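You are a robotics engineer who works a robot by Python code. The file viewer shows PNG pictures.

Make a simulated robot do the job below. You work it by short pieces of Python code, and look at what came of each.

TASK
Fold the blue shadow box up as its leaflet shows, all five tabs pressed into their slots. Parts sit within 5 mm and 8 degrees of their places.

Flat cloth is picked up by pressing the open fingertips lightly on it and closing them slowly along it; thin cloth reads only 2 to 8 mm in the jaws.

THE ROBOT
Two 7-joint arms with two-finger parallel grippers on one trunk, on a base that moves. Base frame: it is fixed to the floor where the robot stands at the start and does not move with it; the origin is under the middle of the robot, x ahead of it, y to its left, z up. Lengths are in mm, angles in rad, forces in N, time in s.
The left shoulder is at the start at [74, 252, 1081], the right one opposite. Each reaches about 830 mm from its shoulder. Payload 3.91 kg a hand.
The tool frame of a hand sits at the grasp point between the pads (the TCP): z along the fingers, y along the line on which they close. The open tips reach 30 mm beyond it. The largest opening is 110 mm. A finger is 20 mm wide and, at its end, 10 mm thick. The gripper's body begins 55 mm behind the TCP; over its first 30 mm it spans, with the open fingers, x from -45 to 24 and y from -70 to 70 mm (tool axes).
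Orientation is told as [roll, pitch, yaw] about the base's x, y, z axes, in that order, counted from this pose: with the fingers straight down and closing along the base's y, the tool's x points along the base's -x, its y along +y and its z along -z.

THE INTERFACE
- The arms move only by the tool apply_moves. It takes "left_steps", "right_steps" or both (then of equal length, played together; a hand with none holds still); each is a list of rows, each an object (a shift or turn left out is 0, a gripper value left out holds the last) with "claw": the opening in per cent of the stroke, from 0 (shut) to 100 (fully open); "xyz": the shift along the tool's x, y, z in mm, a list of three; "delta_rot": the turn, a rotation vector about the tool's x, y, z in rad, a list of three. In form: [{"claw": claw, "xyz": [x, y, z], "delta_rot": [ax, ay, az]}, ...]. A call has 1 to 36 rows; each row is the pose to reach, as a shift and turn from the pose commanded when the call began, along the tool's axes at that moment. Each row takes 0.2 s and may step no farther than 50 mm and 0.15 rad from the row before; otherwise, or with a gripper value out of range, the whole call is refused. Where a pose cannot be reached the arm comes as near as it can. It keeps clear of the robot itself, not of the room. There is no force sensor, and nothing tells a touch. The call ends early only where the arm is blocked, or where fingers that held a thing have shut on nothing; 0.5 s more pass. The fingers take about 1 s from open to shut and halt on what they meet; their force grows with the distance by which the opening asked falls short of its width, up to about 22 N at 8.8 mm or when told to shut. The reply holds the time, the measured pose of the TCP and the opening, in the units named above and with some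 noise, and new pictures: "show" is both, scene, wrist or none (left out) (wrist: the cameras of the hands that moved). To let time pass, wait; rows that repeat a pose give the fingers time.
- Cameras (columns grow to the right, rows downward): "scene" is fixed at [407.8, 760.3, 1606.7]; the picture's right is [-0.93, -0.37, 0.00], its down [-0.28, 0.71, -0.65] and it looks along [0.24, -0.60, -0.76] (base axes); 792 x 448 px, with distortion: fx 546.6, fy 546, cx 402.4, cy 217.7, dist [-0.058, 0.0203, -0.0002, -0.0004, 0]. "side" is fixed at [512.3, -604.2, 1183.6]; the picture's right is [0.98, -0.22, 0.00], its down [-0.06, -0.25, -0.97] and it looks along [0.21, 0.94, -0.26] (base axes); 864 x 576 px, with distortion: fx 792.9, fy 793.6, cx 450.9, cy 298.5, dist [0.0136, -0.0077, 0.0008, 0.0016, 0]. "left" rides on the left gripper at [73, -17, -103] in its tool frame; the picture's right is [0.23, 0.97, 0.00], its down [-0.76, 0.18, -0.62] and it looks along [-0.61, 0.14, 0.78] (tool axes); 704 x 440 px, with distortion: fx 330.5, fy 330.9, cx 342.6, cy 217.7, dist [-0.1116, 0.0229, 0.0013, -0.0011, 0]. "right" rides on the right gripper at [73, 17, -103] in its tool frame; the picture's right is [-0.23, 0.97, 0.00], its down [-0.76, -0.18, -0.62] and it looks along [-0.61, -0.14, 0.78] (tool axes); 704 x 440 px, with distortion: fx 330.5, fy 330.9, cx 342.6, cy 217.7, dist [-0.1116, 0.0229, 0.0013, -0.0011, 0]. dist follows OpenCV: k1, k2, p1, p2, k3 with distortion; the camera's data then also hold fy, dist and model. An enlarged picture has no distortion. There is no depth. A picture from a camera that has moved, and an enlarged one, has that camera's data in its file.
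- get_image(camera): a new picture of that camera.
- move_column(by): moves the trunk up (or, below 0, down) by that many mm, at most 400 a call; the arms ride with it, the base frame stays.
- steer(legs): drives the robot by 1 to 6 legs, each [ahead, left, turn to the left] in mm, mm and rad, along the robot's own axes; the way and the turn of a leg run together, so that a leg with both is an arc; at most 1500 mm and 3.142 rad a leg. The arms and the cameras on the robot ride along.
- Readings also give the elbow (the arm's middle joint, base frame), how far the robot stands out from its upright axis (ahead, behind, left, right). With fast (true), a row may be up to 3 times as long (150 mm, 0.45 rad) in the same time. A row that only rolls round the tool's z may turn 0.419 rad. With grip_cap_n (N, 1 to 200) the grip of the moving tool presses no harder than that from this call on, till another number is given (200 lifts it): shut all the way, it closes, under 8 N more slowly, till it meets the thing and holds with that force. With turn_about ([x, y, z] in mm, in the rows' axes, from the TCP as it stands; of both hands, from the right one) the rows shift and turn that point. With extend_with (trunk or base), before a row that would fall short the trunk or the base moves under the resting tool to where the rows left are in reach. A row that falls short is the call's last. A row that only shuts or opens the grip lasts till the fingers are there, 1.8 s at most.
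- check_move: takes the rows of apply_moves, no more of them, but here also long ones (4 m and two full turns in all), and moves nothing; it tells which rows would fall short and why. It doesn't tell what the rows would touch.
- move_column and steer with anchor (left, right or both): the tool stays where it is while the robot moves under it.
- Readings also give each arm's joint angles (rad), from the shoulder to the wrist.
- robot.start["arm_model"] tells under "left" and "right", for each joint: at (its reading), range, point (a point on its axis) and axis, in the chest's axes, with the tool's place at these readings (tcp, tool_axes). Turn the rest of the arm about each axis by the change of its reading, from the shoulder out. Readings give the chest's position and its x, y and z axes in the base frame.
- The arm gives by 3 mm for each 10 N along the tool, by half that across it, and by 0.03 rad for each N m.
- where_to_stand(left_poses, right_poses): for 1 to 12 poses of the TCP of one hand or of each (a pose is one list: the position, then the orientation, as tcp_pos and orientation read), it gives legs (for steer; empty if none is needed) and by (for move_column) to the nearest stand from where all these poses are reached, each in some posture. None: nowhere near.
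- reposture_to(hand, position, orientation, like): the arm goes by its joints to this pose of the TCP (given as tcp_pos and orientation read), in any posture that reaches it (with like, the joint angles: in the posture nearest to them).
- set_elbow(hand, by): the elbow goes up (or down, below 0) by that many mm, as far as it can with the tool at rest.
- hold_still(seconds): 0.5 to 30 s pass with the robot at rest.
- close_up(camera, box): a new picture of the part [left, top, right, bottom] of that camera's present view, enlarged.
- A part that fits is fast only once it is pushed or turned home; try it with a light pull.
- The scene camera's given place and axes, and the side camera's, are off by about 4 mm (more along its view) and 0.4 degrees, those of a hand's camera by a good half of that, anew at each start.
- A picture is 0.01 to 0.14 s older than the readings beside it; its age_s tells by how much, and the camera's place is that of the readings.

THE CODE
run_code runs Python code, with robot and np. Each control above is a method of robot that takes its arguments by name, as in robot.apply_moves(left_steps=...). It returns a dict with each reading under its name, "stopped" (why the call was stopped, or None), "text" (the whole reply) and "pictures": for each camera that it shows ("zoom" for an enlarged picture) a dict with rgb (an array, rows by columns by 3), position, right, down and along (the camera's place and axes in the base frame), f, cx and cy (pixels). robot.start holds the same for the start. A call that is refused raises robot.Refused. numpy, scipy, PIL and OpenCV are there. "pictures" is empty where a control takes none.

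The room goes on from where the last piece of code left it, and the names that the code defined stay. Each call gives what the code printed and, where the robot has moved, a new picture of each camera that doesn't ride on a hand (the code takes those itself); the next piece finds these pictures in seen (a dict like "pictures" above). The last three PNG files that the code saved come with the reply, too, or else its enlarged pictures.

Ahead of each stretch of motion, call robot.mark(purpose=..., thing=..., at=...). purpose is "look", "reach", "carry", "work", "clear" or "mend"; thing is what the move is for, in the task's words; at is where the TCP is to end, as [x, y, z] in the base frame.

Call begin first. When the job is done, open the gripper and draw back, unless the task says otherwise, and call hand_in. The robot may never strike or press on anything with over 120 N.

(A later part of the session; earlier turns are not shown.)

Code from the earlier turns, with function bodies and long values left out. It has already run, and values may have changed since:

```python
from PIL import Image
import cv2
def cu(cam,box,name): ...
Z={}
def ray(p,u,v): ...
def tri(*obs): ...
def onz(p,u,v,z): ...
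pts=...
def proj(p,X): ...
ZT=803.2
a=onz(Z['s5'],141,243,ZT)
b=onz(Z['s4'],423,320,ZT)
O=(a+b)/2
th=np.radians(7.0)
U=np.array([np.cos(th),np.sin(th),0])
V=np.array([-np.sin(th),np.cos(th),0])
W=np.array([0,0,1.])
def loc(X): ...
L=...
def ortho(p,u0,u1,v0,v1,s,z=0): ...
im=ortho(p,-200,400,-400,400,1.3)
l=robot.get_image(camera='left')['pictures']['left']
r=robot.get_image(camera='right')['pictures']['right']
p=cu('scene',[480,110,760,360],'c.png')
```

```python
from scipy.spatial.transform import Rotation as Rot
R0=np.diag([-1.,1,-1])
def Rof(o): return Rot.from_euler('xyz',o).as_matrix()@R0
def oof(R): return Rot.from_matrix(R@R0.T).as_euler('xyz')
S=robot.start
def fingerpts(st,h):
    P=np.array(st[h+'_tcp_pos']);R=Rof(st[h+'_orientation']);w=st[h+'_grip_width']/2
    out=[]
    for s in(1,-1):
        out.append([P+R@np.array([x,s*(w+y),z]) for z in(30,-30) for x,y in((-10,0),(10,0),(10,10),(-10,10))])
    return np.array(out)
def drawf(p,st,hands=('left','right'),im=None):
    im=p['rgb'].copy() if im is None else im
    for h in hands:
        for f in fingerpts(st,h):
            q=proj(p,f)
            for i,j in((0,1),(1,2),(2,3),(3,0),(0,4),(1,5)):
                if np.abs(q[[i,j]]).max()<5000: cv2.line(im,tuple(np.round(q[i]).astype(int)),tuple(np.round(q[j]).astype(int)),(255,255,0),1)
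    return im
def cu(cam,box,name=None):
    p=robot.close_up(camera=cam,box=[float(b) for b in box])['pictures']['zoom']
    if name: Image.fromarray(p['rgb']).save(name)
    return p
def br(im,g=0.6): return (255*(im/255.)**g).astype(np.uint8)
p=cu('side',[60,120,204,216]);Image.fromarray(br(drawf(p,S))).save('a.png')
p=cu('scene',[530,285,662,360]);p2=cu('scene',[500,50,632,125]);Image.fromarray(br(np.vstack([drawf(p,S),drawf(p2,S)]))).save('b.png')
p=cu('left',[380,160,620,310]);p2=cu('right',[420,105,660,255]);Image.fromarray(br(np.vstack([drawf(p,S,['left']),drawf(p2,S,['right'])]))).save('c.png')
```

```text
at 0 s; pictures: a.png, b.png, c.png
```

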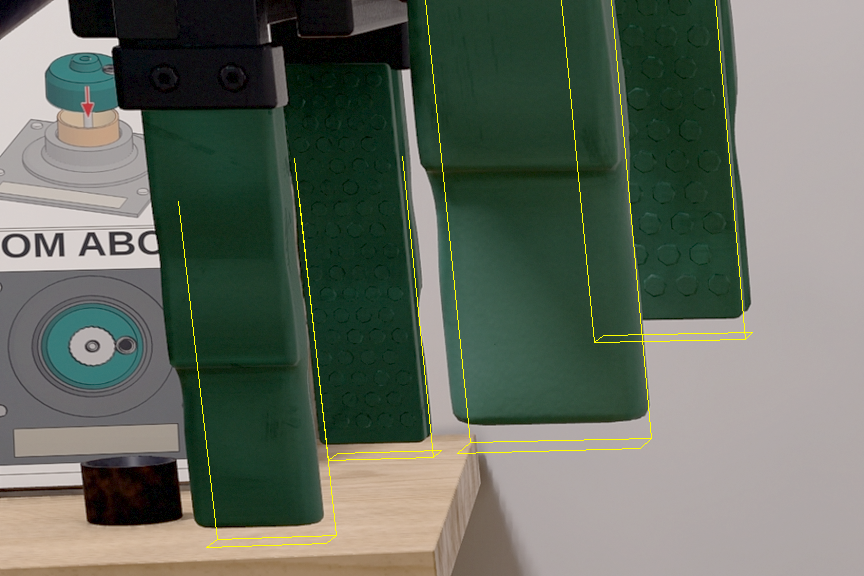

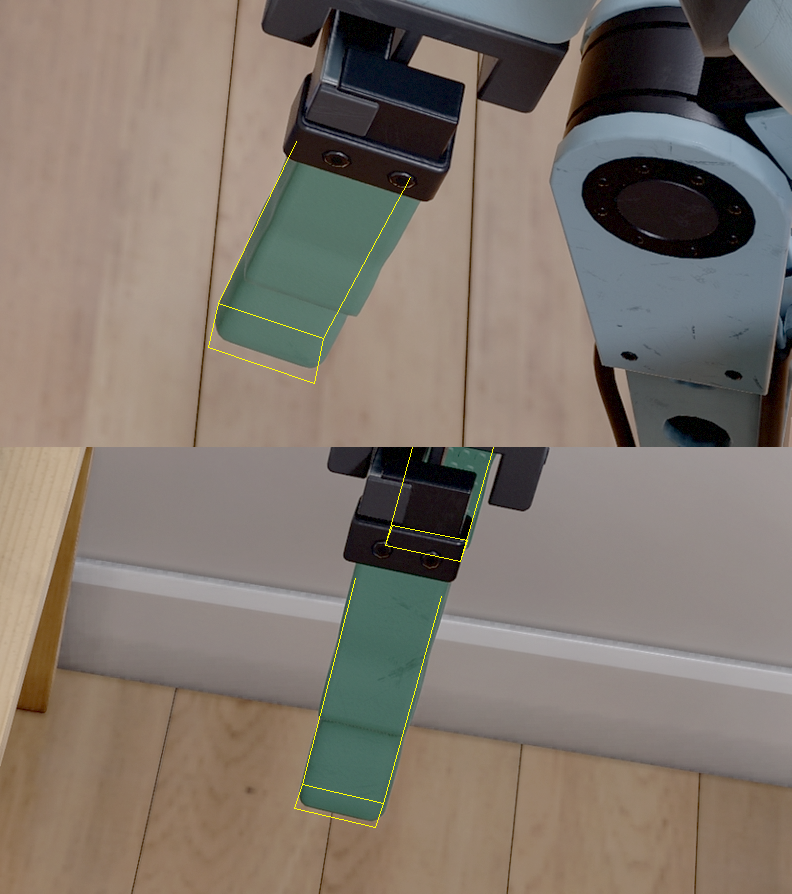

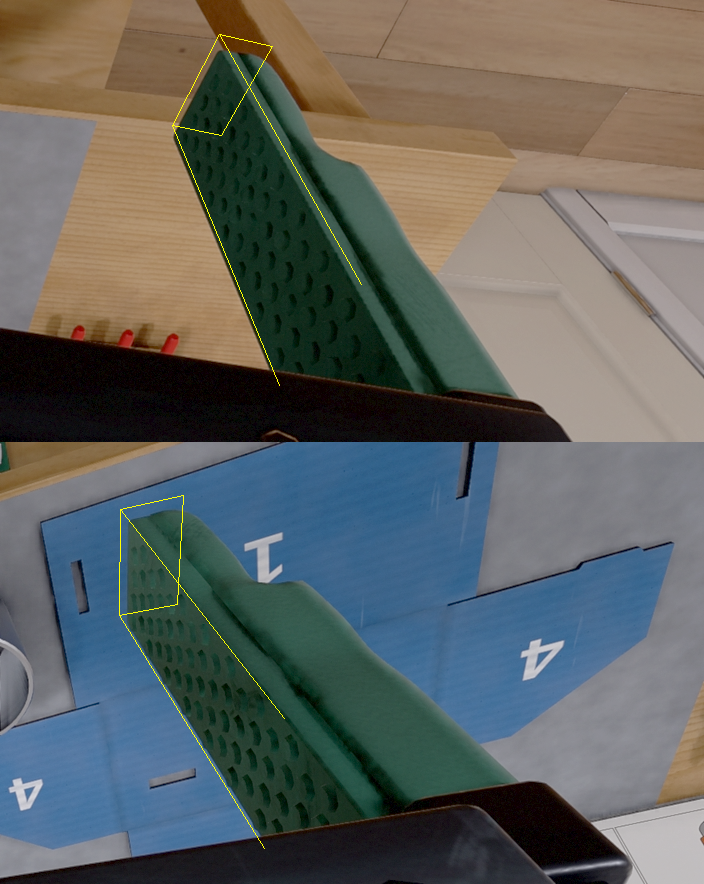

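```python
sc=S['pictures']['scene'];sd=S['pictures']['side']
for n,a,b in [('leaf TL',(104,139),(694,181)),('leaf BL',(231,263),(583,377)),('leaf2 TR',(99,161),(664,177)),('leaf2 BR',(232,283),(558,370)),('cone tip',(345,124),(662,437)),('cup top',(430,186),(403,434))]:
    X,rr=tri((sc,*a),(sd,*b));print(n,loc(X),rr[0])
Lc0,Rc0=l,r
X,rr=tri((l,236,129),(r,401,535-440));print('white disc on shelf',X,loc(X),rr[0])
zs=X[2]-10
print('shelf edge',loc(onz(l,437,117,zs)),loc(onz(l,20,75,zs)),loc(onz(r,600,453-440,zs)))
X,rr=tri((l,312,196),(r,598,513-440));print('1L corner',X,loc(X),rr[0])
def wpt(u,v,z): return O+u*U+v*V+z*W
def pose(u,v,z,R): return list(wpt(u,v,z))+list(oof(R))
RB=np.stack([U,V,W],1)
def Rl(yaw=0,tu=0,tv=0):
    # yaw about vertical, then body leans towards +u by tu, towards +v by tv (deg), in blank frame
    return RB@Rot.from_rotvec(np.radians([-tv,tu,0])).as_matrix()@Rot.from_euler('z',yaw,degrees=True).as_matrix()@R0
rp=[pose(160,-40,28,Rl(90,3)),pose(60,-160,28,Rl(0,0,-3)),pose(70,-100,80,Rl(0,25)),pose(-80,-100,70,Rl(0,-65))]
lp=[pose(120,80,25,Rl(0,-25,25)),pose(60,160,28,Rl(0,0,3)),pose(70,100,80,Rl(0,25)),pose(-80,100,70,Rl(0,-65))]
print(robot.where_to_stand(left_poses=lp,right_poses=rp)['text'])
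AM=S['arm_model']
def fk(h,q,full=False):
    m=AM[h];R=np.eye(3);t=np.zeros(3);pts=[]
    for i in range(7):
        p=np.array(m['point'][i]);a=np.array(m['axis'][i]);a=a/np.linalg.norm(a)
        pts.append(R@p+t)
        Ri=Rot.from_rotvec(a*(q[i]-m['at'][i])).as_matrix()
        t=R@(p-Ri@p)+t;R=R@Ri
    P=R@np.array(m['tcp'])+t;T=R@np.array(m['tool_axes']).T
    return (P,T,np.array(pts)) if full else (P,T)
C=np.array(S['chest axes']).T;cp=np.array(S['chest position'])
for h in('left','right'):
    P,T,pts=fk(h,S[h+'_joint angles'],True);print(C@P+cp,oof(C@T));print(pts@C.T+cp)
for q4 in (0.035,0.3,0.6,1,1.5,2,2.5):
    q=np.array(AM['left']['at']);q[3]=q4;pts=fk('left',q,True)[2];print(q4,np.linalg.norm(pts[5]-pts[1]))
```

```text
leaf TL [387.02  33.93 261.27] [ 0.19 -0.07  0.28]
leaf BL [239.03  41.26   2.97] [ 0.32 -0.04  0.22]
leaf2 TR [367.96  76.13 261.4 ] [ 1.33 -0.48  1.84]
leaf2 BR [219.9   79.12   1.72] [ 1.17 -0.15  0.76]
cone tip [ 129.3  -294.76   77.22] [ 1.55 -0.25  1.18]
cup top [ -76.74 -179.2    62.83] [ 0.08 -0.    0.02]
white disc on shelf [681.95 147.31 341.46] [  -6.85 -124.56 -461.74] [-3.55 -1.54 -1.41]
shelf edge [ -92.16  420.02 -471.74] [-112.93 -714.4  -471.74] [ -56.46  420.45 -471.74]
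1L corner [534.16 369.43 805.36] [-126.47  113.92    2.16] [0.33 0.15 0.24]
legs: [[300.0, 300.0, 0.0]]
by: 100.0
[ 333.83  365.79 1087.03] [0. 0. 0.]
[[  74.13  181.7  1081.28]
 [  74.13  251.7  1081.28]
 [  71.87  343.27 1121.  ]
 [  93.22  552.   1226.54]
 [ 180.55  505.64 1254.33]
 [ 334.04  365.74 1277.02]
 [ 333.98  365.75 1222.02]]
[ 429.73   39.65 1142.98] [-0.  0.  0.]
[[  74.13 -182.3  1081.28]
 [  74.13 -252.3  1081.28]
 [ 167.79 -256.33 1115.47]
 [ 384.03 -237.48 1205.52]
 [ 417.82 -152.43 1252.1 ]
 [ 429.73   39.9  1332.88]
 [ 429.72   39.83 1277.88]]
0.035 640.8755516960687
0.3 641.7158354459302
0.6 629.1197433660006
1 590.480315166022
1.5 509.4247983590754
2 396.82954233310124
2.5 259.8655806651857
at 0 s; pictures: scene, side
```

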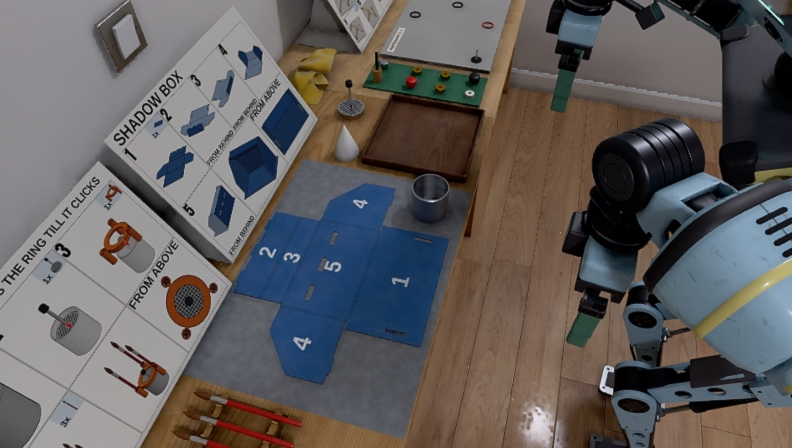

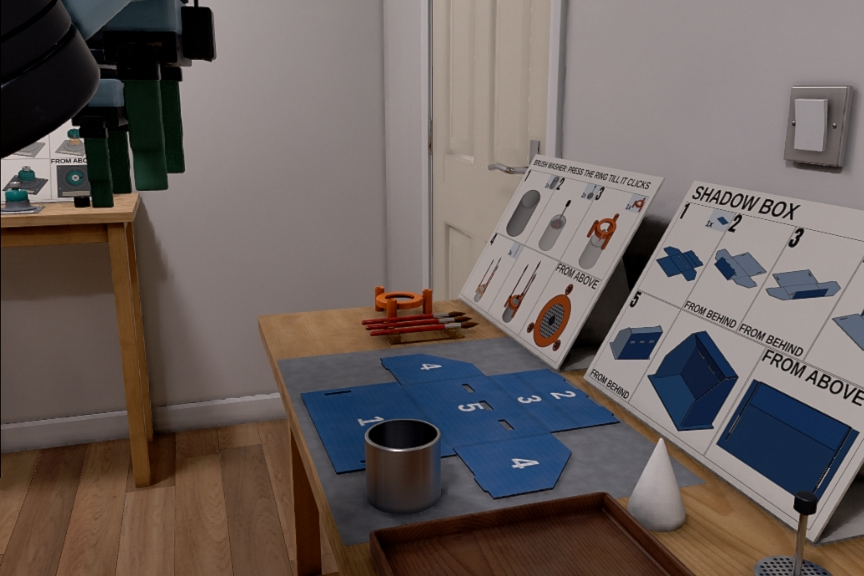

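```python
p=cu('scene',[520,290,792,447]);Image.fromarray(br(p['rgb'])).save('a.png')
def ony(p,u,v,y):
    o,d=ray(p,u,v);return o+d*(y-o[1])/d[1]
for uv in[(590,440),(607,378),(614,385),(625,310),(640,378),(635,405)]:
    print(uv,[ony(sc,*uv,y) for y in(-200,-100,0,100)])
print(wpt(-154,0,0),wpt(-450,0,0))
```

```text
(590, 440) [array([ -38.25, -200.  , -660.38]), array([   8.2, -100. , -424.3]), array([  54.65,    0.  , -188.22]), array([101.1 , 100.  ,  47.86])]
(607, 378) [array([  48.22, -200.  , -123.6 ]), array([  85.67, -100.  ,   56.59]), array([123.11,   0.  , 236.77]), array([160.55, 100.  , 416.95])]
(614, 385) [array([  15.67, -200.  , -154.16]), array([  56.5 , -100.  ,   29.21]), array([ 97.34,   0.  , 212.57]), array([138.17, 100.  , 395.94])]
(625, 310) [array([ 113.78, -200.  ,  279.28]), array([ 144.4 , -100.  ,  417.51]), array([175.02,   0.  , 555.74]), array([205.64, 100.  , 693.97])]
(640, 378) [array([ -38.34, -200.  ,  -54.48]), array([   8.12, -100.  ,  118.5 ]), array([ 54.57,   0.  , 291.49]), array([101.03, 100.  , 464.47])]
(635, 405) [array([ -83.65, -200.  , -242.45]), array([ -32.47, -100.  ,  -49.89]), array([ 18.71,   0.  , 142.67]), array([ 69.88, 100.  , 335.23])]
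[520.71 253.   803.2 ] [226.92 216.93 803.2 ]
at 0 s; pictures: a.png
```

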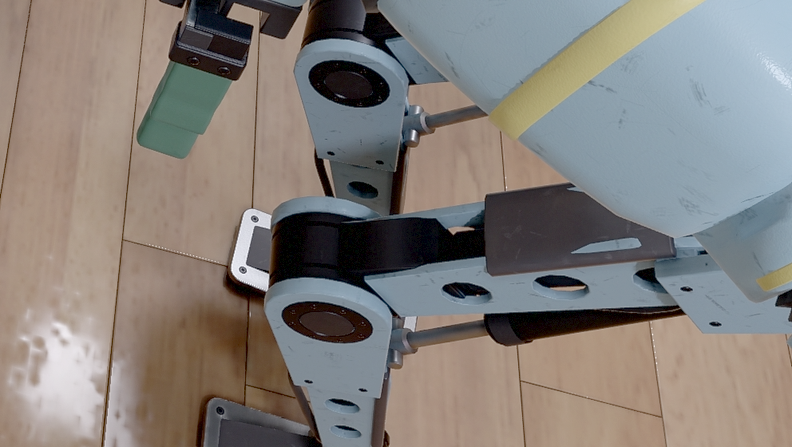

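```python
def ik(h,q0,P,R,C,cp,it=60):
    q=np.array(q0,float);rg=np.array(AM[h]['range']);Pc=C.T@(P-cp);Rc=C.T@R
    for _ in range(it):
        p,T=fk(h,q);e=np.r_[(Pc-p)/300,Rot.from_matrix(Rc@T.T).as_rotvec()]
        if np.linalg.norm(e)<1e-3:break
        J=np.zeros((6,7))
        for i in range(7):
            d=q.copy();d[i]+=1e-4;p2,T2=fk(h,d);J[:,i]=np.r_[(p2-p)/300,Rot.from_matrix(T2@T.T).as_rotvec()]/1e-4
        w=np.clip(np.minimum(q-rg[:,0],rg[:,1]-q)/0.3,0.02,1);Jw=J*w
        dq=w*(Jw.T@np.linalg.solve(Jw@Jw.T+1e-4*np.eye(6),e));dq*=min(1,0.2/np.abs(dq).max())
        q=np.clip(q+dq,rg[:,0],rg[:,1])
    return q,np.linalg.norm(e)
def tcp_from(pt,R,off): return wpt(*pt)-R@np.array(off,float)
def test(ub,vb,dz):
    b=wpt(ub,vb,0);b[2]=0;Cn=RB@C;cpn=b+RB@np.array([59.4,0.5,1091.6+dz])
    for h,seq in(('right',[((220,0,0),Rl(0)),((150,0,50),Rl(0)),((100,0,15),Rl(0)),((30,-165,0),Rl(0,0,-3)),((30,-50,112),Rl(0)),((50,0,0),Rl(0,-30)),((60,-100,60),Rl(0,30)),((0,-100,85),Rl(0,-15)),((-60,-100,60),Rl(0,-60))]),
                 ('left',[((80,75,50),Rl(45,0,25)),((80,70,5),Rl(90,0,50)),((30,50,5),Rl(90,0,50)),((30,165,0),Rl(0,0,3)),((60,100,60),Rl(0,30)),((0,100,85),Rl(0,-15)),((-60,100,60),Rl(0,-60))])):
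        q=S[h+'_joint angles']
        for pt,R in seq:
            q,e=ik(h,q,tcp_from(pt,R,(0,0,30)),R,Cn,cpn);print(h,pt,q,round(e,3),'elbow',loc(Cn@fk(h,q,True)[2][3]+cpn).round())
test(-390,20,0);print();test(-380,20,120)
```

```text
right (220, 0, 0) [ 1.7  -0.   -0.95  1.05 -2.26  1.83 -2.32] 0.0 elbow [  -2. -205.  159.]
right (150, 0, 50) [ 1.71  0.13 -1.02  1.46 -2.06  1.97 -2.02] 0.0 elbow [  -0. -248.  163.]
right (100, 0, 15) [ 1.6   0.18 -1.06  1.66 -2.08  1.97 -1.89] 0.0 elbow [ -17. -265.  128.]
right (30, -165, 0) [ 1.32  0.68 -0.82  2.17 -1.98  1.97 -1.97] 0.001 elbow [-108. -424.   98.]
right (30, -50, 112) [ 1.86  0.39 -1.12  2.02 -1.64  1.98 -1.58] 0.001 elbow [  -2. -332.  211.]
right (50, 0, 0) [ 1.47  0.27 -1.3   2.16 -2.63  1.97 -1.65] 0.0 elbow [ -45. -291.   88.]
right (60, -100, 60) [ 1.84  0.44 -1.26  1.54 -1.34  1.99 -1.95] 0.0 elbow [  -9. -347.  203.]
right (0, -100, 85) [ 1.75  0.56 -1.14  2.4  -1.89  1.98 -1.49] 0.0 elbow [ -32. -386.  185.]
right (-60, -100, 60) [ 2.45 -0.27 -2.35  2.51 -2.31  2.   -0.03] 0.306 elbow [  -9. -121.  362.]
left (80, 75, 50) [-0.72  2.55  1.1   1.95 -1.26  0.79 -1.17] 0.0 elbow [-32. 436. 355.]
left (80, 70, 5) [-0.76  2.5   0.78  1.92 -0.25  0.3  -1.55] 0.0 elbow [-38. 454. 333.]
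left (30, 50, 5) [-0.72  2.53  0.74  2.1  -0.3   0.12 -1.48] 0.0 elbow [-36. 448. 342.]
left (30, 165, 0) [-0.62  2.57  0.9   2.14 -1.49  0.98 -1.72] 0.0 elbow [-38. 434. 376.]
left (60, 100, 60) [-1.11  2.57  1.6   1.56 -1.17  1.75 -1.93] 0.319 elbow [-19. 429. 256.]
left (0, 100, 85) [-1.07  2.57  1.68  2.33 -1.78  1.72 -1.32] 0.124 elbow [-18. 429. 269.]
left (-60, 100, 60) [-1.15  2.57  1.08  2.51 -2.86  2.01 -0.93] 0.574 elbow [-24. 432. 228.]

right (220, 0, 0) [ 1.52 -0.04 -0.97  0.93 -2.4   1.62 -2.39] 0.0 elbow [ -19. -195.  226.]
right (150, 0, 50) [ 1.43  0.09 -0.97  1.42 -2.36  1.87 -2.16] 0.0 elbow [ -34. -238.  200.]
right (100, 0, 15) [ 1.3   0.14 -1.01  1.58 -2.41  1.86 -2.07] 0.0 elbow [ -62. -254.  168.]
right (30, -165, 0) [ 1.    0.63 -0.8   2.06 -2.31  1.81 -2.17] 0.0 elbow [-160. -411.  156.]
right (30, -50, 112) [ 1.46  0.37 -1.08  2.05 -2.05  2.01 -1.73] 0.0 elbow [ -41. -327.  215.]
right (50, 0, 0) [ 1.31  0.32 -1.48  2.01 -2.86  1.71 -1.62] 0.0 elbow [ -74. -307.  167.]
right (60, -100, 60) [ 1.49  0.38 -1.09  1.48 -1.71  2.01 -2.09] 0.0 elbow [ -36. -329.  224.]
right (0, -100, 85) [ 1.21  0.53 -1.05  2.37 -2.46  2.01 -1.78] 0.0 elbow [-106. -378.  172.]
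right (-60, -100, 60) [ 2.08 -0.34 -2.57  2.48 -2.55  2.01  0.  ] 0.183 elbow [   4. -104.  363.]
left (80, 75, 50) [-1.07  2.55  1.15  1.89 -1.61  0.75 -1.1 ] 0.0 elbow [-12. 434. 375.]
left (80, 70, 5) [-1.14  2.52  0.9   1.74 -0.37  0.25 -1.67] 0.001 elbow [-23. 447. 349.]
left (30, 50, 5) [-1.13  2.53  0.85  1.9  -0.56  0.08 -1.48] 0.001 elbow [-21. 445. 350.]
left (30, 165, 0) [-1.03  2.56  0.98  2.03 -1.86  0.99 -1.63] 0.0 elbow [-13. 436. 381.]
left (60, 100, 60) [-1.15  2.57  1.36  1.53 -1.23  1.5  -2.05] 0.35 elbow [-11. 429. 356.]
left (0, 100, 85) [-1.15  2.57  1.34  2.32 -2.12  1.5  -1.27] 0.132 elbow [-12. 429. 355.]
left (-60, 100, 60) [-1.15  2.57  0.77  2.51 -2.86  2.01 -0.63] 0.724 elbow [-18. 436. 341.]
at 0 s; pictures: none, as the robot has not moved
```

```python
def rod(a,t):
    K=np.array([[0,-a[2],a[1]],[a[2],0,-a[0]],[-a[1],a[0],0]]);return np.eye(3)+np.sin(t)*K+(1-np.cos(t))*K@K
MM={h:dict(p=np.array(AM[h]['point']),a=np.array(AM[h]['axis'])/np.linalg.norm(AM[h]['axis'],axis=1)[:,None],at=np.array(AM[h]['at']),rg=np.array(AM[h]['range']),tcp=np.array(AM[h]['tcp']),T=np.array(AM[h]['tool_axes']).T) for h in AM}
def fkj(h,q):
    m=MM[h];R=np.eye(3);t=np.zeros(3);pts=np.zeros((7,3));ax=np.zeros((7,3))
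    for i in range(7):
        p=m['p'][i];pts[i]=R@p+t;ax[i]=R@m['a'][i];Ri=rod(m['a'][i],q[i]-m['at'][i]);t=R@(p-Ri@p)+t;R=R@Ri
    P=R@m['tcp']+t
    return P,R@m['T'],pts,np.vstack([np.cross(ax,P-pts).T/300,ax.T])
def ik(h,q0,P,R,C,cp,it=80,ns=0.0):
    q=np.array(q0,float);rg=MM[h]['rg'];Pc=C.T@(P-cp);Rc=C.T@R;mid=rg.mean(1);hw=(rg[:,1]-rg[:,0])/2
    for k in range(it):
        p,T,_,J=fkj(h,q);e=np.r_[(Pc-p)/300,cv2.Rodrigues(Rc@T.T)[0][:,0]]
        if np.linalg.norm(e)<1e-3 and (ns==0 or k>it-8):break
        w=np.clip(np.minimum(q-rg[:,0],rg[:,1]-q)/0.3,0.05,1);Jw=J*w
        Jp=w[:,None]*(Jw.T@np.linalg.inv(Jw@Jw.T+1e-5*np.eye(6)));dq=Jp@e
        if ns and k<it-10: dq+=(np.eye(7)-Jp@J)@(-ns*((q-mid)/hw)**5/hw)
        dq*=min(1,0.25/max(1e-9,np.abs(dq).max()));q=np.clip(q+dq,rg[:,0],rg[:,1])
    return q,np.linalg.norm(e)
QN=[1.2,0.5,-1.0,1.6,-1.8,1.5,-2.0]
def test(ub,vb,dz,seqs):
    b=wpt(ub,vb,0);b[2]=0;Cn=RB@C;cpn=b+RB@np.array([59.4,0.5,1091.6+dz]);print('base',ub,vb,dz)
    for h,seq in seqs:
        for pt,R in seq:
            q,e=ik(h,QN,tcp_from(pt,R,(0,0,30)),R,Cn,cpn,ns=0.5);print(' ',h,pt,q,round(e,3),'elbow',loc(Cn@fkj(h,q)[2][3]+cpn).round())
sA=(('right',[((220,0,0),Rl(0)),((150,0,50),Rl(0)),((100,0,15),Rl(0)),((30,-165,0),Rl(0,0,-3)),((30,-50,112),Rl(0))]),('left',[((80,70,5),Rl(90,0,50)),((30,50,5),Rl(90,0,50))]))
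sB=(('right',[((50,0,0),Rl(0,-30)),((60,-100,60),Rl(0,30)),((0,-100,85),Rl(0,-15)),((-60,-100,60),Rl(0,-60))]),('left',[((30,165,0),Rl(0,0,3))]))
test(-390,20,0,sA);test(-380,20,100,sA);test(-380,20,160,sA+sB);test(-480,20,100,sB);test(-520,20,100,sB)
```

```text
base -390 20 0
  right (220, 0, 0) [ 2.07  0.09 -1.69  1.05 -1.55  1.44 -2.18] 0.0 elbow [  20. -232.  259.]
  right (150, 0, 50) [ 2.19  0.23 -1.7   1.46 -1.48  1.47 -1.92] 0.0 elbow [  17. -277.  299.]
  right (100, 0, 15) [ 2.13  0.27 -1.73  1.66 -1.56  1.42 -1.75] 0.0 elbow [  15. -293.  281.]
  right (30, -165, 0) [ 2.01  0.86 -1.65  2.17 -1.7   1.43 -1.83] 0.0 elbow [ -76. -465.  252.]
  right (30, -50, 112) [ 2.33  0.47 -1.63  2.02 -1.39  1.52 -1.6 ] 0.0 elbow [ -10. -356.  342.]
  left (80, 70, 5) [ 1.38  0.75 -1.05  1.92 -1.54  1.   -0.7 ] 0.0 elbow [-109.  481.  116.]
  left (30, 50, 5) [ 1.31  0.76 -1.05  2.1  -1.69  0.98 -0.53] 0.0 elbow [-122.  483.  103.]
base -380 20 100
  right (220, 0, 0) [ 1.88  0.06 -1.69  0.97 -1.69  1.33 -2.2 ] 0.0 elbow [  21. -223.  297.]
  right (150, 0, 50) [ 2.    0.22 -1.74  1.44 -1.66  1.37 -1.9 ] 0.0 elbow [  25. -275.  334.]
  right (100, 0, 15) [ 1.93  0.26 -1.77  1.61 -1.76  1.34 -1.75] 0.0 elbow [  19. -288.  312.]
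  right (30, -165, 0) [ 1.76  0.84 -1.68  2.09 -1.95  1.32 -1.84] 0.0 elbow [ -74. -458.  291.]
  right (30, -50, 112) [ 2.13  0.46 -1.74  2.06 -1.63  1.42 -1.55] 0.0 elbow [   7. -354.  379.]
  left (80, 70, 5) [ 1.19  0.69 -1.05  1.78 -1.61  0.91 -0.89] 0.0 elbow [-128.  465.  169.]
  left (30, 50, 5) [ 1.1   0.71 -1.05  1.95 -1.78  0.89 -0.74] 0.0 elbow [-149.  470.  157.]
base -380 20 160
  right (220, 0, 0) [ 1.76 -0.   -1.68  0.8  -1.76  1.25 -2.28] 0.0 elbow [   8. -200.  321.]
  right (150, 0, 50) [ 1.87  0.19 -1.75  1.36 -1.76  1.31 -1.93] 0.0 elbow [  18. -266.  354.]
  right (100, 0, 15) [ 1.8   0.23 -1.78  1.51 -1.87  1.28 -1.79] 0.0 elbow [   9. -279.  331.]
  right (30, -165, 0) [ 1.63  0.79 -1.69  1.98 -2.07  1.25 -1.87] 0.0 elbow [ -80. -448.  316.]
  right (30, -50, 112) [ 2.    0.45 -1.78  2.01 -1.78  1.38 -1.55] 0.0 elbow [   6. -351.  397.]
  left (80, 70, 5) [ 1.11  0.63 -1.06  1.63 -1.6   0.87 -1.06] 0.0 elbow [-138.  448.  207.]
  left (30, 50, 5) [ 1.02  0.66 -1.07  1.8  -1.76  0.82 -0.9 ] 0.0 elbow [-162.  455.  197.]
  right (50, 0, 0) [ 1.81  0.19 -2.1   1.92 -2.58  1.38 -1.07] 0.0 elbow [   9. -269.  326.]
  right (60, -100, 60) [ 1.87  0.41 -1.78  1.41 -1.3   1.52 -2.17] 0.0 elbow [   3. -337.  355.]
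  right (0, -100, 85) [ 1.89  0.61 -1.88  2.32 -2.26  1.44 -1.33] 0.0 elbow [ -23. -399.  366.]
  right (-60, -100, 60) [ 1.85 -0.13 -2.57  2.36 -2.86  2.01 -0.26] 0.274 elbow [   6. -171.  328.]
  left (30, 165, 0) [ 1.66  0.68 -1.73  1.95 -2.06  1.26 -1.78] 0.0 elbow [-55. 458. 313.]
base -480 20 100
  right (50, 0, 0) [ 1.91  0.25 -1.91  1.76 -2.4   1.29 -1.38] 0.0 elbow [ -83. -287.  301.]
  right (60, -100, 60) [ 1.99  0.2  -1.79  0.9  -1.18  1.71 -2.46] 0.0 elbow [ -75. -270.  330.]
  right (0, -100, 85) [ 2.04  0.61 -1.75  2.07 -1.99  1.39 -1.62] 0.0 elbow [-115. -398.  353.]
  right (-60, -100, 60) [ 2.19  0.06 -2.57  2.4  -2.86  1.84 -0.44] 0.007 elbow [ -69. -237.  379.]
  left (30, 165, 0) [ 1.85  0.59 -1.7   1.68 -1.8   1.28 -2.01] 0.0 elbow [-121.  433.  300.]
base -520 20 100
  right (50, 0, 0) [ 1.9   0.24 -1.88  1.62 -2.36  1.22 -1.49] 0.0 elbow [-122. -282.  300.]
  right (60, -100, 60) [ 1.96 -0.04 -1.88  0.37 -1.14  1.81 -2.74] 0.0 elbow [-117. -190.  319.]
  right (0, -100, 85) [ 2.04  0.58 -1.73  1.92 -1.96  1.35 -1.73] 0.0 elbow [-150. -389.  352.]
  right (-60, -100, 60) [ 2.26  0.11 -2.57  2.32 -2.86  1.68 -0.48] 0.012 elbow [-111. -250.  400.]
  left (30, 165, 0) [ 1.87  0.52 -1.68  1.51 -1.75  1.28 -2.13] 0.0 elbow [-150.  413.  301.]
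at 0 s; pictures: none, as the robot has not moved
```

```python
robot.mark(purpose='reach',thing='blue shadow box',at=[float(x) for x in wpt(220,0,30)])
st=robot.move_column(by=100)
print(st['text'])
Cn=np.array(st['chest axes']).T;print('shoulder',Cn@np.array([20,252,0])+st['chest position'])
```

```text
t: 1.9
left_tcp_pos: [334.3, 366.3, 1185.8]
left_orientation: [0.0, 0.003, 0.001]
left_grip_width: 109.7
left_joint angles: [0.298, 2.012, 0.487, 2.138, -0.986, 1.644, -2.426]
left_elbow: [87.7, 545.5, 1337.8]
right_tcp_pos: [431.2, 40.8, 1242.1]
right_orientation: [0.0, 0.002, -0.001]
right_grip_width: 110.0
right_joint angles: [2.246, 0.014, -1.182, 1.339, -1.344, 2.011, -1.705]
right_elbow: [367.8, -228.4, 1294.0]
trunk travel left (down, up): [-445.0, 69.0]
robot x, y, heading: [-2.3, -0.8, 0.0]
stands out: [479.0, 280.0, 627.0, 316.0]
chest position: [31.3, 0.2, 1194.3]
chest axes: [[0.9303, -0.0001, -0.3667], [0.0, 1.0, -0.0002], [0.3667, 0.0001, 0.9303]]
shoulder [  49.91  252.2  1186.92]
at 2 s; pictures: scene, side
```

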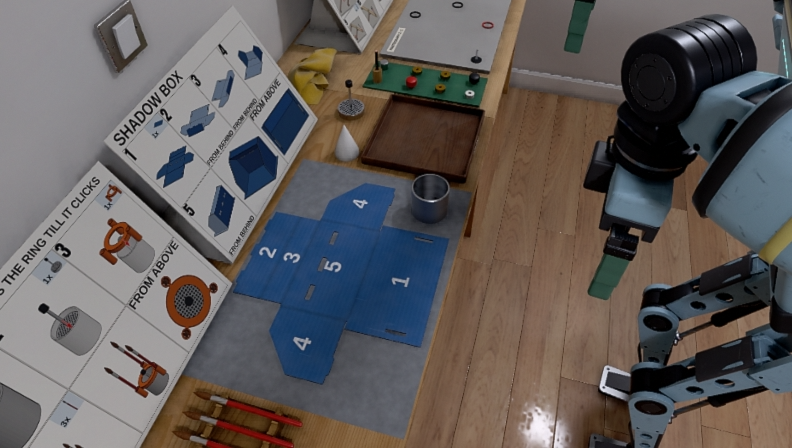

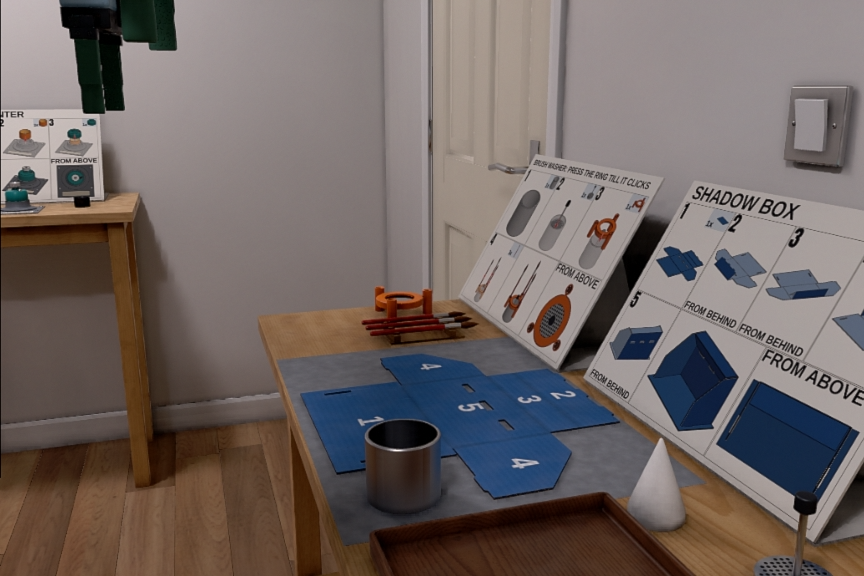

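```python
tgt=wpt(-372,25,0)[:2];cur=np.array(st['robot x, y, heading'])
d=tgt-cur[:2];a=th/2+cur[2]
leg=[float(d[0]*np.cos(a)+d[1]*np.sin(a)),float(-d[0]*np.sin(a)+d[1]*np.cos(a)),float(th)]
print(tgt,leg)
st=robot.steer(legs=[leg]);print(st['text'])
l=robot.get_image(camera='left')['pictures']['left'];r=robot.get_image(camera='right')['pictures']['right']
Lc1,Rc1=l,r
Image.fromarray(np.vstack([l['rgb'],r['rgb']])).save('b.png')
print(loc(st['left_tcp_pos']),loc(st['right_tcp_pos']))
```

```text
[301.29 251.25] [318.41189662435, 233.04667844263986, 0.12217304763960307]
t: 5.0
left_tcp_pos: [592.6, 662.1, 1186.5]
left_orientation: [0.0, -0.002, 0.125]
left_grip_width: 109.7
left_joint angles: [0.302, 2.011, 0.487, 2.138, -0.986, 1.646, -2.426]
left_elbow: [325.8, 813.1, 1335.9]
right_tcp_pos: [729.1, 349.5, 1241.2]
right_orientation: [-0.001, 0.001, 0.123]
right_grip_width: 110.0
right_joint angles: [2.248, 0.014, -1.18, 1.34, -1.342, 2.011, -1.703]
right_elbow: [699.7, 74.8, 1296.4]
trunk travel left (down, up): [-444.0, 70.0]
robot x, y, heading: [305.0, 255.2, 0.126]
stands out: [478.0, 280.0, 627.0, 316.0]
chest position: [338.2, 261.1, 1193.2]
chest axes: [[0.923, 0.1172, -0.3666], [-0.1261, 0.992, -0.0003], [0.3636, 0.0465, 0.9304]]
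[-32.79 397.29 383.3 ] [ 64.59  70.38 438.  ]
at 5 s; pictures: scene, side, b.png
```

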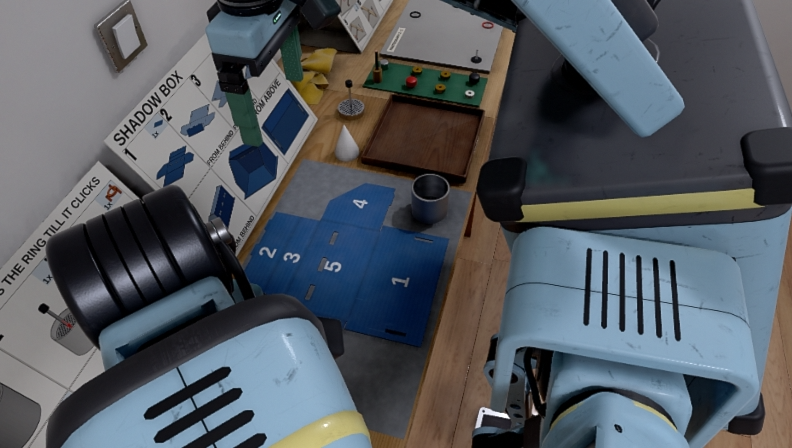

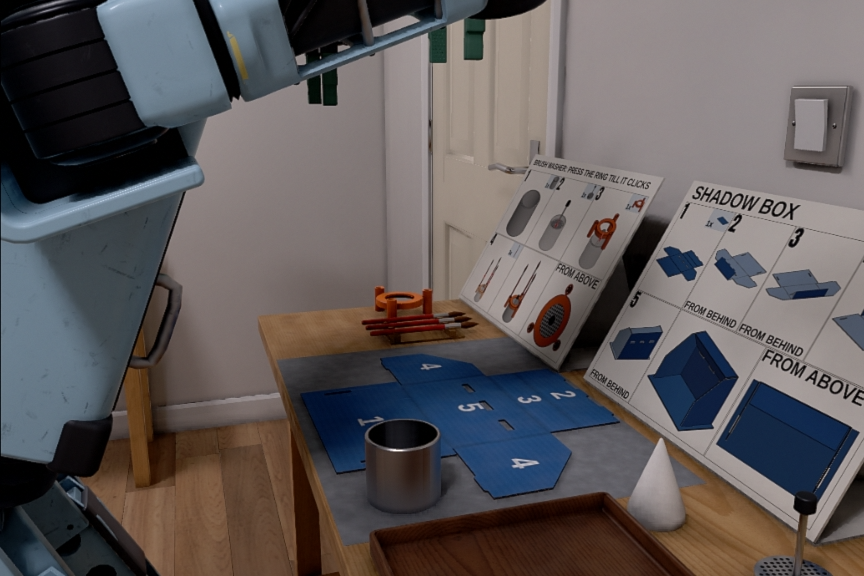

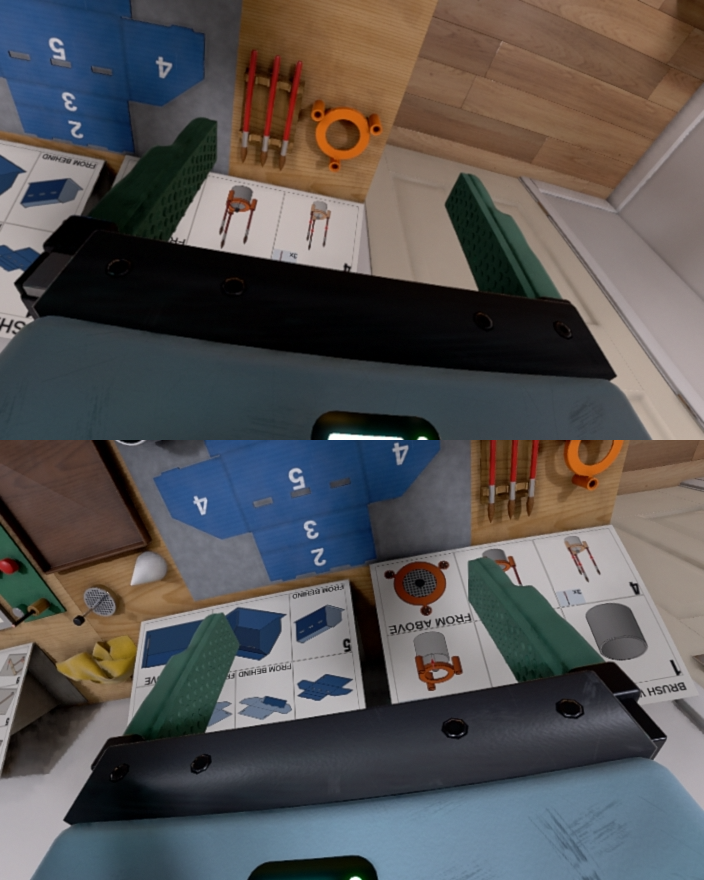

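```python
CMD={h:[np.array(st[h+'_tcp_pos']),Rof(st[h+'_orientation'])] for h in('left','right')}
def rv(R): return Rot.from_matrix(R).as_rotvec()
def rows_for(h,poses):
    P0,Rr=CMD[h];out=[]
    for P,R,w in poses:
        d={'xyz':[float(x) for x in Rr.T@(P-P0)],'delta_rot':[float(x) for x in rv(Rr.T@R)]}
        if w is not None:d['claw']=float(np.clip(w/110*100,0,100))
        out.append(d)
    return out
def seg(a,b,n,w=None,ease=True):
    out=[];d=rv(a[1].T@b[1])
    for i in range(1,n+1):
        s=i/n
        if ease:s=0.4*s+0.6*s*s*(3-2*s)
        out.append((a[0]+(b[0]-a[0])*s,a[1]@Rot.from_rotvec(d*s).as_matrix(),w))
    return out
def report():
    for h in('left','right'):
        P=np.array(st[h+'_tcp_pos']);R=Rof(st[h+'_orientation'])
        print(h,'tcp',loc(P),'tip',loc(P+R[:,2]*30),'meas-cmd',RB.T@(P-CMD[h][0]),'rot(deg)',np.degrees(RB.T@rv(R@CMD[h][1].T)),'w',st[h+'_grip_width'],'q',np.array(st[h+'_joint angles']))
    print('t',st['t'],'stopped',st['stopped'])
def go(left=None,right=None,check=False,quiet=False,**kw):
    global st
    n=max(len(left or []),len(right or []));args={}
    for h,p in(('left',left),('right',right)):
        if p: args[h+'_steps']=rows_for(h,list(p)+[p[-1]]*(n-len(p)))
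    if check:
        print(robot.check_move(**args)['text']);return
    st=robot.apply_moves(**args,**kw)
    for h,p in(('left',left),('right',right)):
        if p: CMD[h]=[np.array(p[-1][0]),np.array(p[-1][1])]
    if st['stopped']:print('!!',st['text'])
    if not quiet:report()
    return st
def T(pt,R,off=(0,0,30)): return (tcp_from(pt,R,off),R)
def chest(): return np.array(st['chest axes']).T,np.array(st['chest position'])
RH=Rl(90,0,50)
hov=T((70,85,55),RH,(-10,0,30))
Cn,cpn=chest()
qh,e=ik('left',[1.1,0.7,-1.05,1.8,-1.6,0.9,-0.9],*hov,Cn,cpn,ns=0.3);print(qh,e)
q0=np.array(st['left_joint angles'])
for s in np.linspace(0,1,9):
    P,Rr,pts,_=fkj('left',q0+(qh-q0)*s);print(loc(Cn@P+cpn).round(),loc(Cn@pts[5]+cpn).round(),loc(Cn@pts[3]+cpn).round())
pr=seg(CMD['right'],T((215,0,60),Rl(0)),12,52)
go(right=pr+seg(pr[-1],T((223,0,-3),Rl(0)),3),check=True)
```

```text
[ 1.18  0.75 -1.14  1.88 -1.55  0.9  -0.77] 2.67962446282031e-16
[-33. 398. 384.] [-33. 397. 574.] [-280.  578.  535.]
[-15. 423. 346.] [-25. 454. 533.] [-293.  600.  484.]
[  4. 431. 299.] [-16. 490. 479.] [-295.  612.  430.]
[ 26. 420. 249.] [ -1. 503. 418.] [-286.  615.  376.]
[ 47. 387. 200.] [ 18. 490. 357.] [-266.  608.  325.]
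[ 67. 333. 157.] [ 39. 453. 301.] [-236.  590.  281.]
[ 79. 264. 123.] [ 58. 396. 257.] [-200.  564.  246.]
[ 81. 184.  99.] [ 70. 325. 225.] [-161.  531.  222.]
[ 70. 102.  82.] [ 70. 247. 204.] [-120.  490.  210.]
every row is in reach
at 5 s; pictures: scene, side
```

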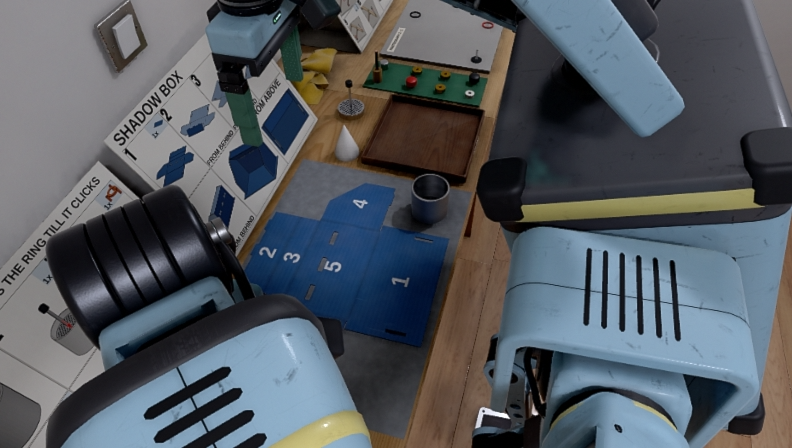

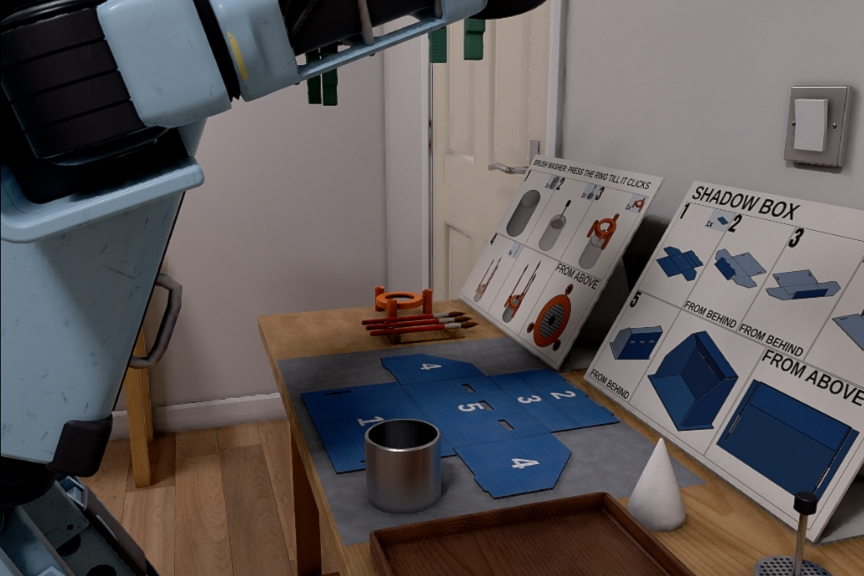

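```python
def mark(purpose,thing,P): robot.mark(purpose=purpose,thing=thing,at=[float(x) for x in P])
def repost(h,PR,like):
    global st
    st=robot.reposture_to(hand=h,position=[float(x) for x in PR[0]],orientation=[float(x) for x in oof(PR[1])],like=[float(x) for x in like])
    CMD[h]=[np.array(PR[0]),np.array(PR[1])];report()
def hands(name='b.png',draw=False):
    global l,r
    l=robot.get_image(camera='left')['pictures']['left'];r=robot.get_image(camera='right')['pictures']['right']
    Image.fromarray(br(np.vstack([l['rgb'],r['rgb']]),0.8)).save(name)
mark('reach','blue shadow box, panel 3',hov[0])
repost('left',hov,qh)
pr=seg(CMD['right'],T((218,0,35),Rl(0)),13,52)
mark('reach','blue shadow box, edge of panel 2',pr[-1][0])
go(right=pr)
hands();Lc2,Rc2=l,r;print(st['chest position'])
```

```text
left tcp [ 69.86 101.77  81.9 ] tip [69.83 78.77 62.65] meas-cmd [-0.14  0.22 -0.04] rot(deg) [-0.08 -0.07 -0.14] w 109.7 q [ 1.17  0.75 -1.12  1.88 -1.56  0.91 -0.78]
right tcp [ 64.26  70.12 438.3 ] tip [ 64.29  70.09 408.3 ] meas-cmd [-0.33 -0.26  0.3 ] rot(deg) [ 0.   -0.11 -0.  ] w 110.0 q [ 2.25  0.01 -1.18  1.34 -1.34  2.01 -1.7 ]
t 8.7 stopped None
left tcp [ 70.07 101.85  82.  ] tip [70.05 78.84 62.75] meas-cmd [0.07 0.29 0.06] rot(deg) [-0.08 -0.15 -0.17] w 109.7 q [ 1.17  0.75 -1.12  1.88 -1.56  0.91 -0.78]
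right tcp [217.89   1.89  65.6 ] tip [217.8    1.77  35.6 ] meas-cmd [-0.11  1.89  0.6 ] rot(deg) [-0.23  0.17  0.33] w 51.9 q [ 1.8   0.08 -1.75  0.99 -1.59  1.34 -2.22]
t 11.6 stopped None
[338.8, 259.8, 1192.0]
at 12 s; pictures: scene, side, b.png
```

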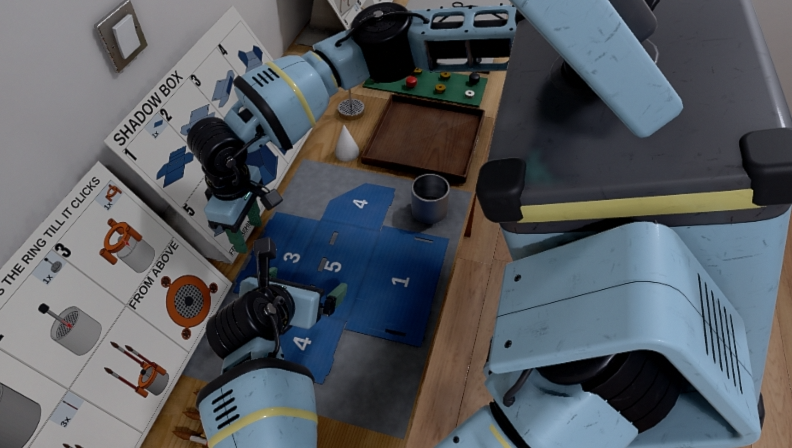

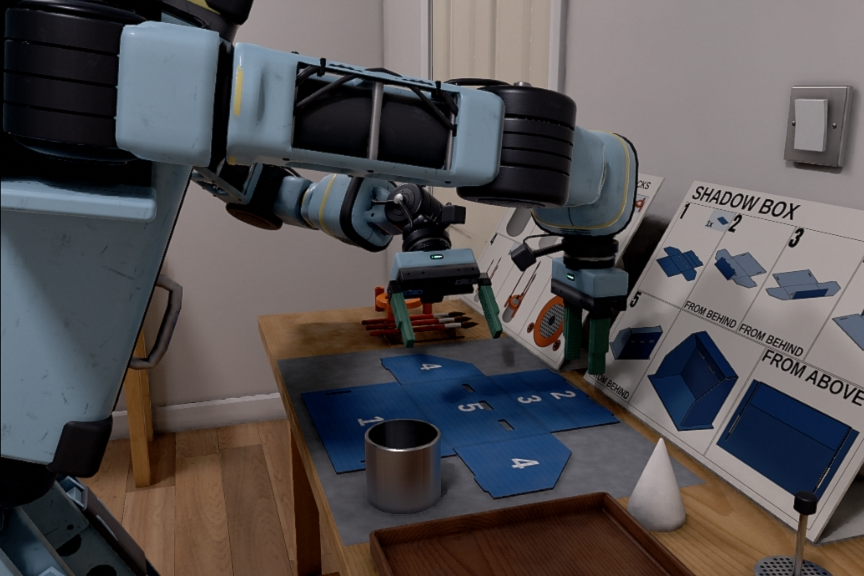

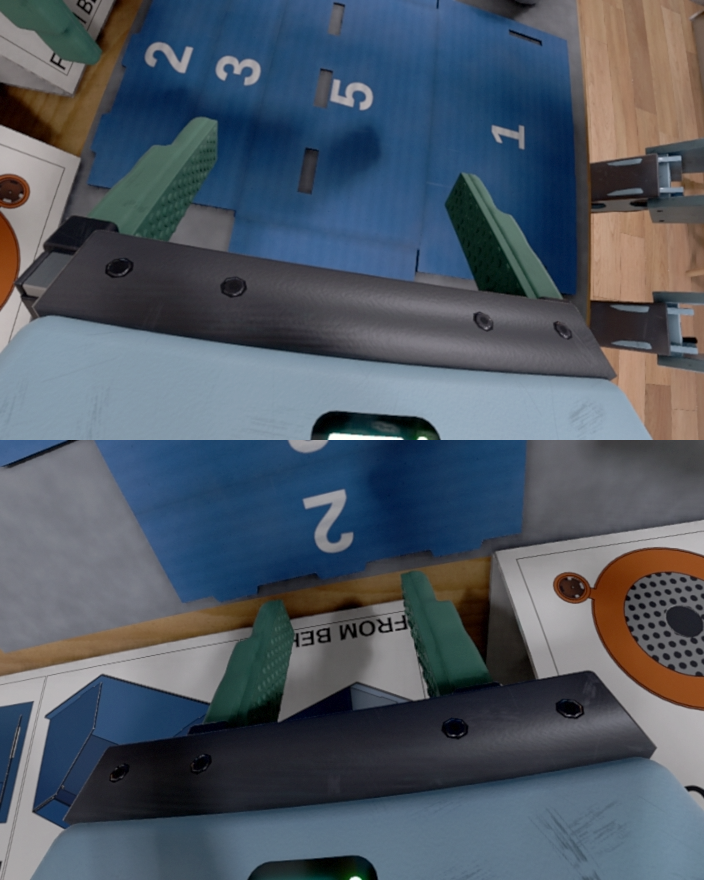

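```python
TH=3.0;H15=-1.1;HB=118.5;L3=39.3;L2=52.1;LT=56.9;HV=100.0
def model(a2=0,a3=0,aL=0,aR=0,a5=0,du=0,dv=0,dy=0,dz=0,side=1):
    # polylines in blank frame; side=+1 inner (printed) face, -1 outer
    n=side*TH/2;out={}
    def ry(a):return rod(np.array([0,-1.,0]),np.radians(a))
    o5=np.array([H15,0,-TH/2]);R5=ry(a5)
    def put(name,o,R,pts):out[name]=np.array([o+R@np.array([x,y,n]) for x,y in pts])
    def rect(a,b,c,d):return[(a,c),(b,c),(b,d),(a,d)]
    put('1',o5,np.eye(3),rect(-129,0,-114.3,114.3))
    for s in(1,-1):put('s1%+d'%s,o5,np.eye(3),rect(-100.9,-66.1,s*96.9,s*102.8))
    hb=HB-H15
    put('5',o5,R5,rect(0,hb,-HV,HV))
    for i in(-1,0,1):put('s5%+d'%i,o5,R5,rect(76,84.9,i*61.7-15.3,i*61.7+15.3))
    o3=o5+R5@np.array([hb,0,0]);R3=R5@ry(a3);put('3',o3,R3,rect(0,L3,-95.6,95.6))
    o2=o3+R3@np.array([L3,0,0]);R2=R3@ry(a2);pts=[(0,-95.6),(L2,-95.6)]
    for i in(-1,0,1):c=i*61.7;pts+=[(L2,c-14),(LT,c-12),(LT,c+12),(L2,c+14)]
    put('2',o2,R2,pts+[(L2,95.6),(0,95.6)])
    for s,a in((1,aL),(-1,aR)):
        o4=o5+R5@np.array([0,s*HV,0]);R4=R5@rod(np.array([s*1.,0,0]),np.radians(a))
        put('4%+d'%s,o4,R4,[(x,s*y) for x,y in[(1.8,0),(1.8,67),(-1.3,68.7),(-1.3,97.3),(1.8,99.6),(1.8,114),(64.6,114),(hb-0.3,49.4),(hb-0.3,0)]])
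    Rz=rod(np.array([0,0,1.]),np.radians(dy))
    return {k:v@Rz.T+np.array([du,dv,dz]) for k,v in out.items()}
def drawm(p,m,im=None,col=(255,80,80),only=None):
    im=br(p['rgb'],0.7) if im is None else im
    for k,v in m.items():
        if only and not any(k.startswith(o) for o in only):continue
        v=np.vstack([v,v[:1]])
        for a,b in zip(v[:-1],v[1:]):
            X=O+(a+(b-a)*np.linspace(0,1,9)[:,None])@RB.T
            d=X-p['position'];ok=(d@p['along'])/np.linalg.norm(d,axis=1)>0.5
            q=proj(p,X)[ok]
            if len(q)>1: cv2.polylines(im,[np.round(q*8).astype(np.int32)],False,col,1,cv2.LINE_AA,3)
    return im
m=model()
Z['r2']=cu('right',[150,30,550,280]);Z['l2a']=cu('left',[70,0,390,200]);Z['l2b']=cu('left',[200,20,620,300])
st2=st
Image.fromarray(cv2.resize(drawf(Z['r2'],st,['right'],drawm(Z['r2'],m)),None,fx=2,fy=2)).save('a.png')
Image.fromarray(cv2.resize(drawf(Z['l2a'],st,im=drawm(Z['l2a'],m)),None,fx=2,fy=2)).save('b.png')
Image.fromarray(cv2.resize(drawf(Z['l2b'],st,['left'],im=drawm(Z['l2b'],m)),None,fx=2,fy=2)).save('c.png')
```

```text
at 12 s; pictures: a.png, b.png, c.png
```

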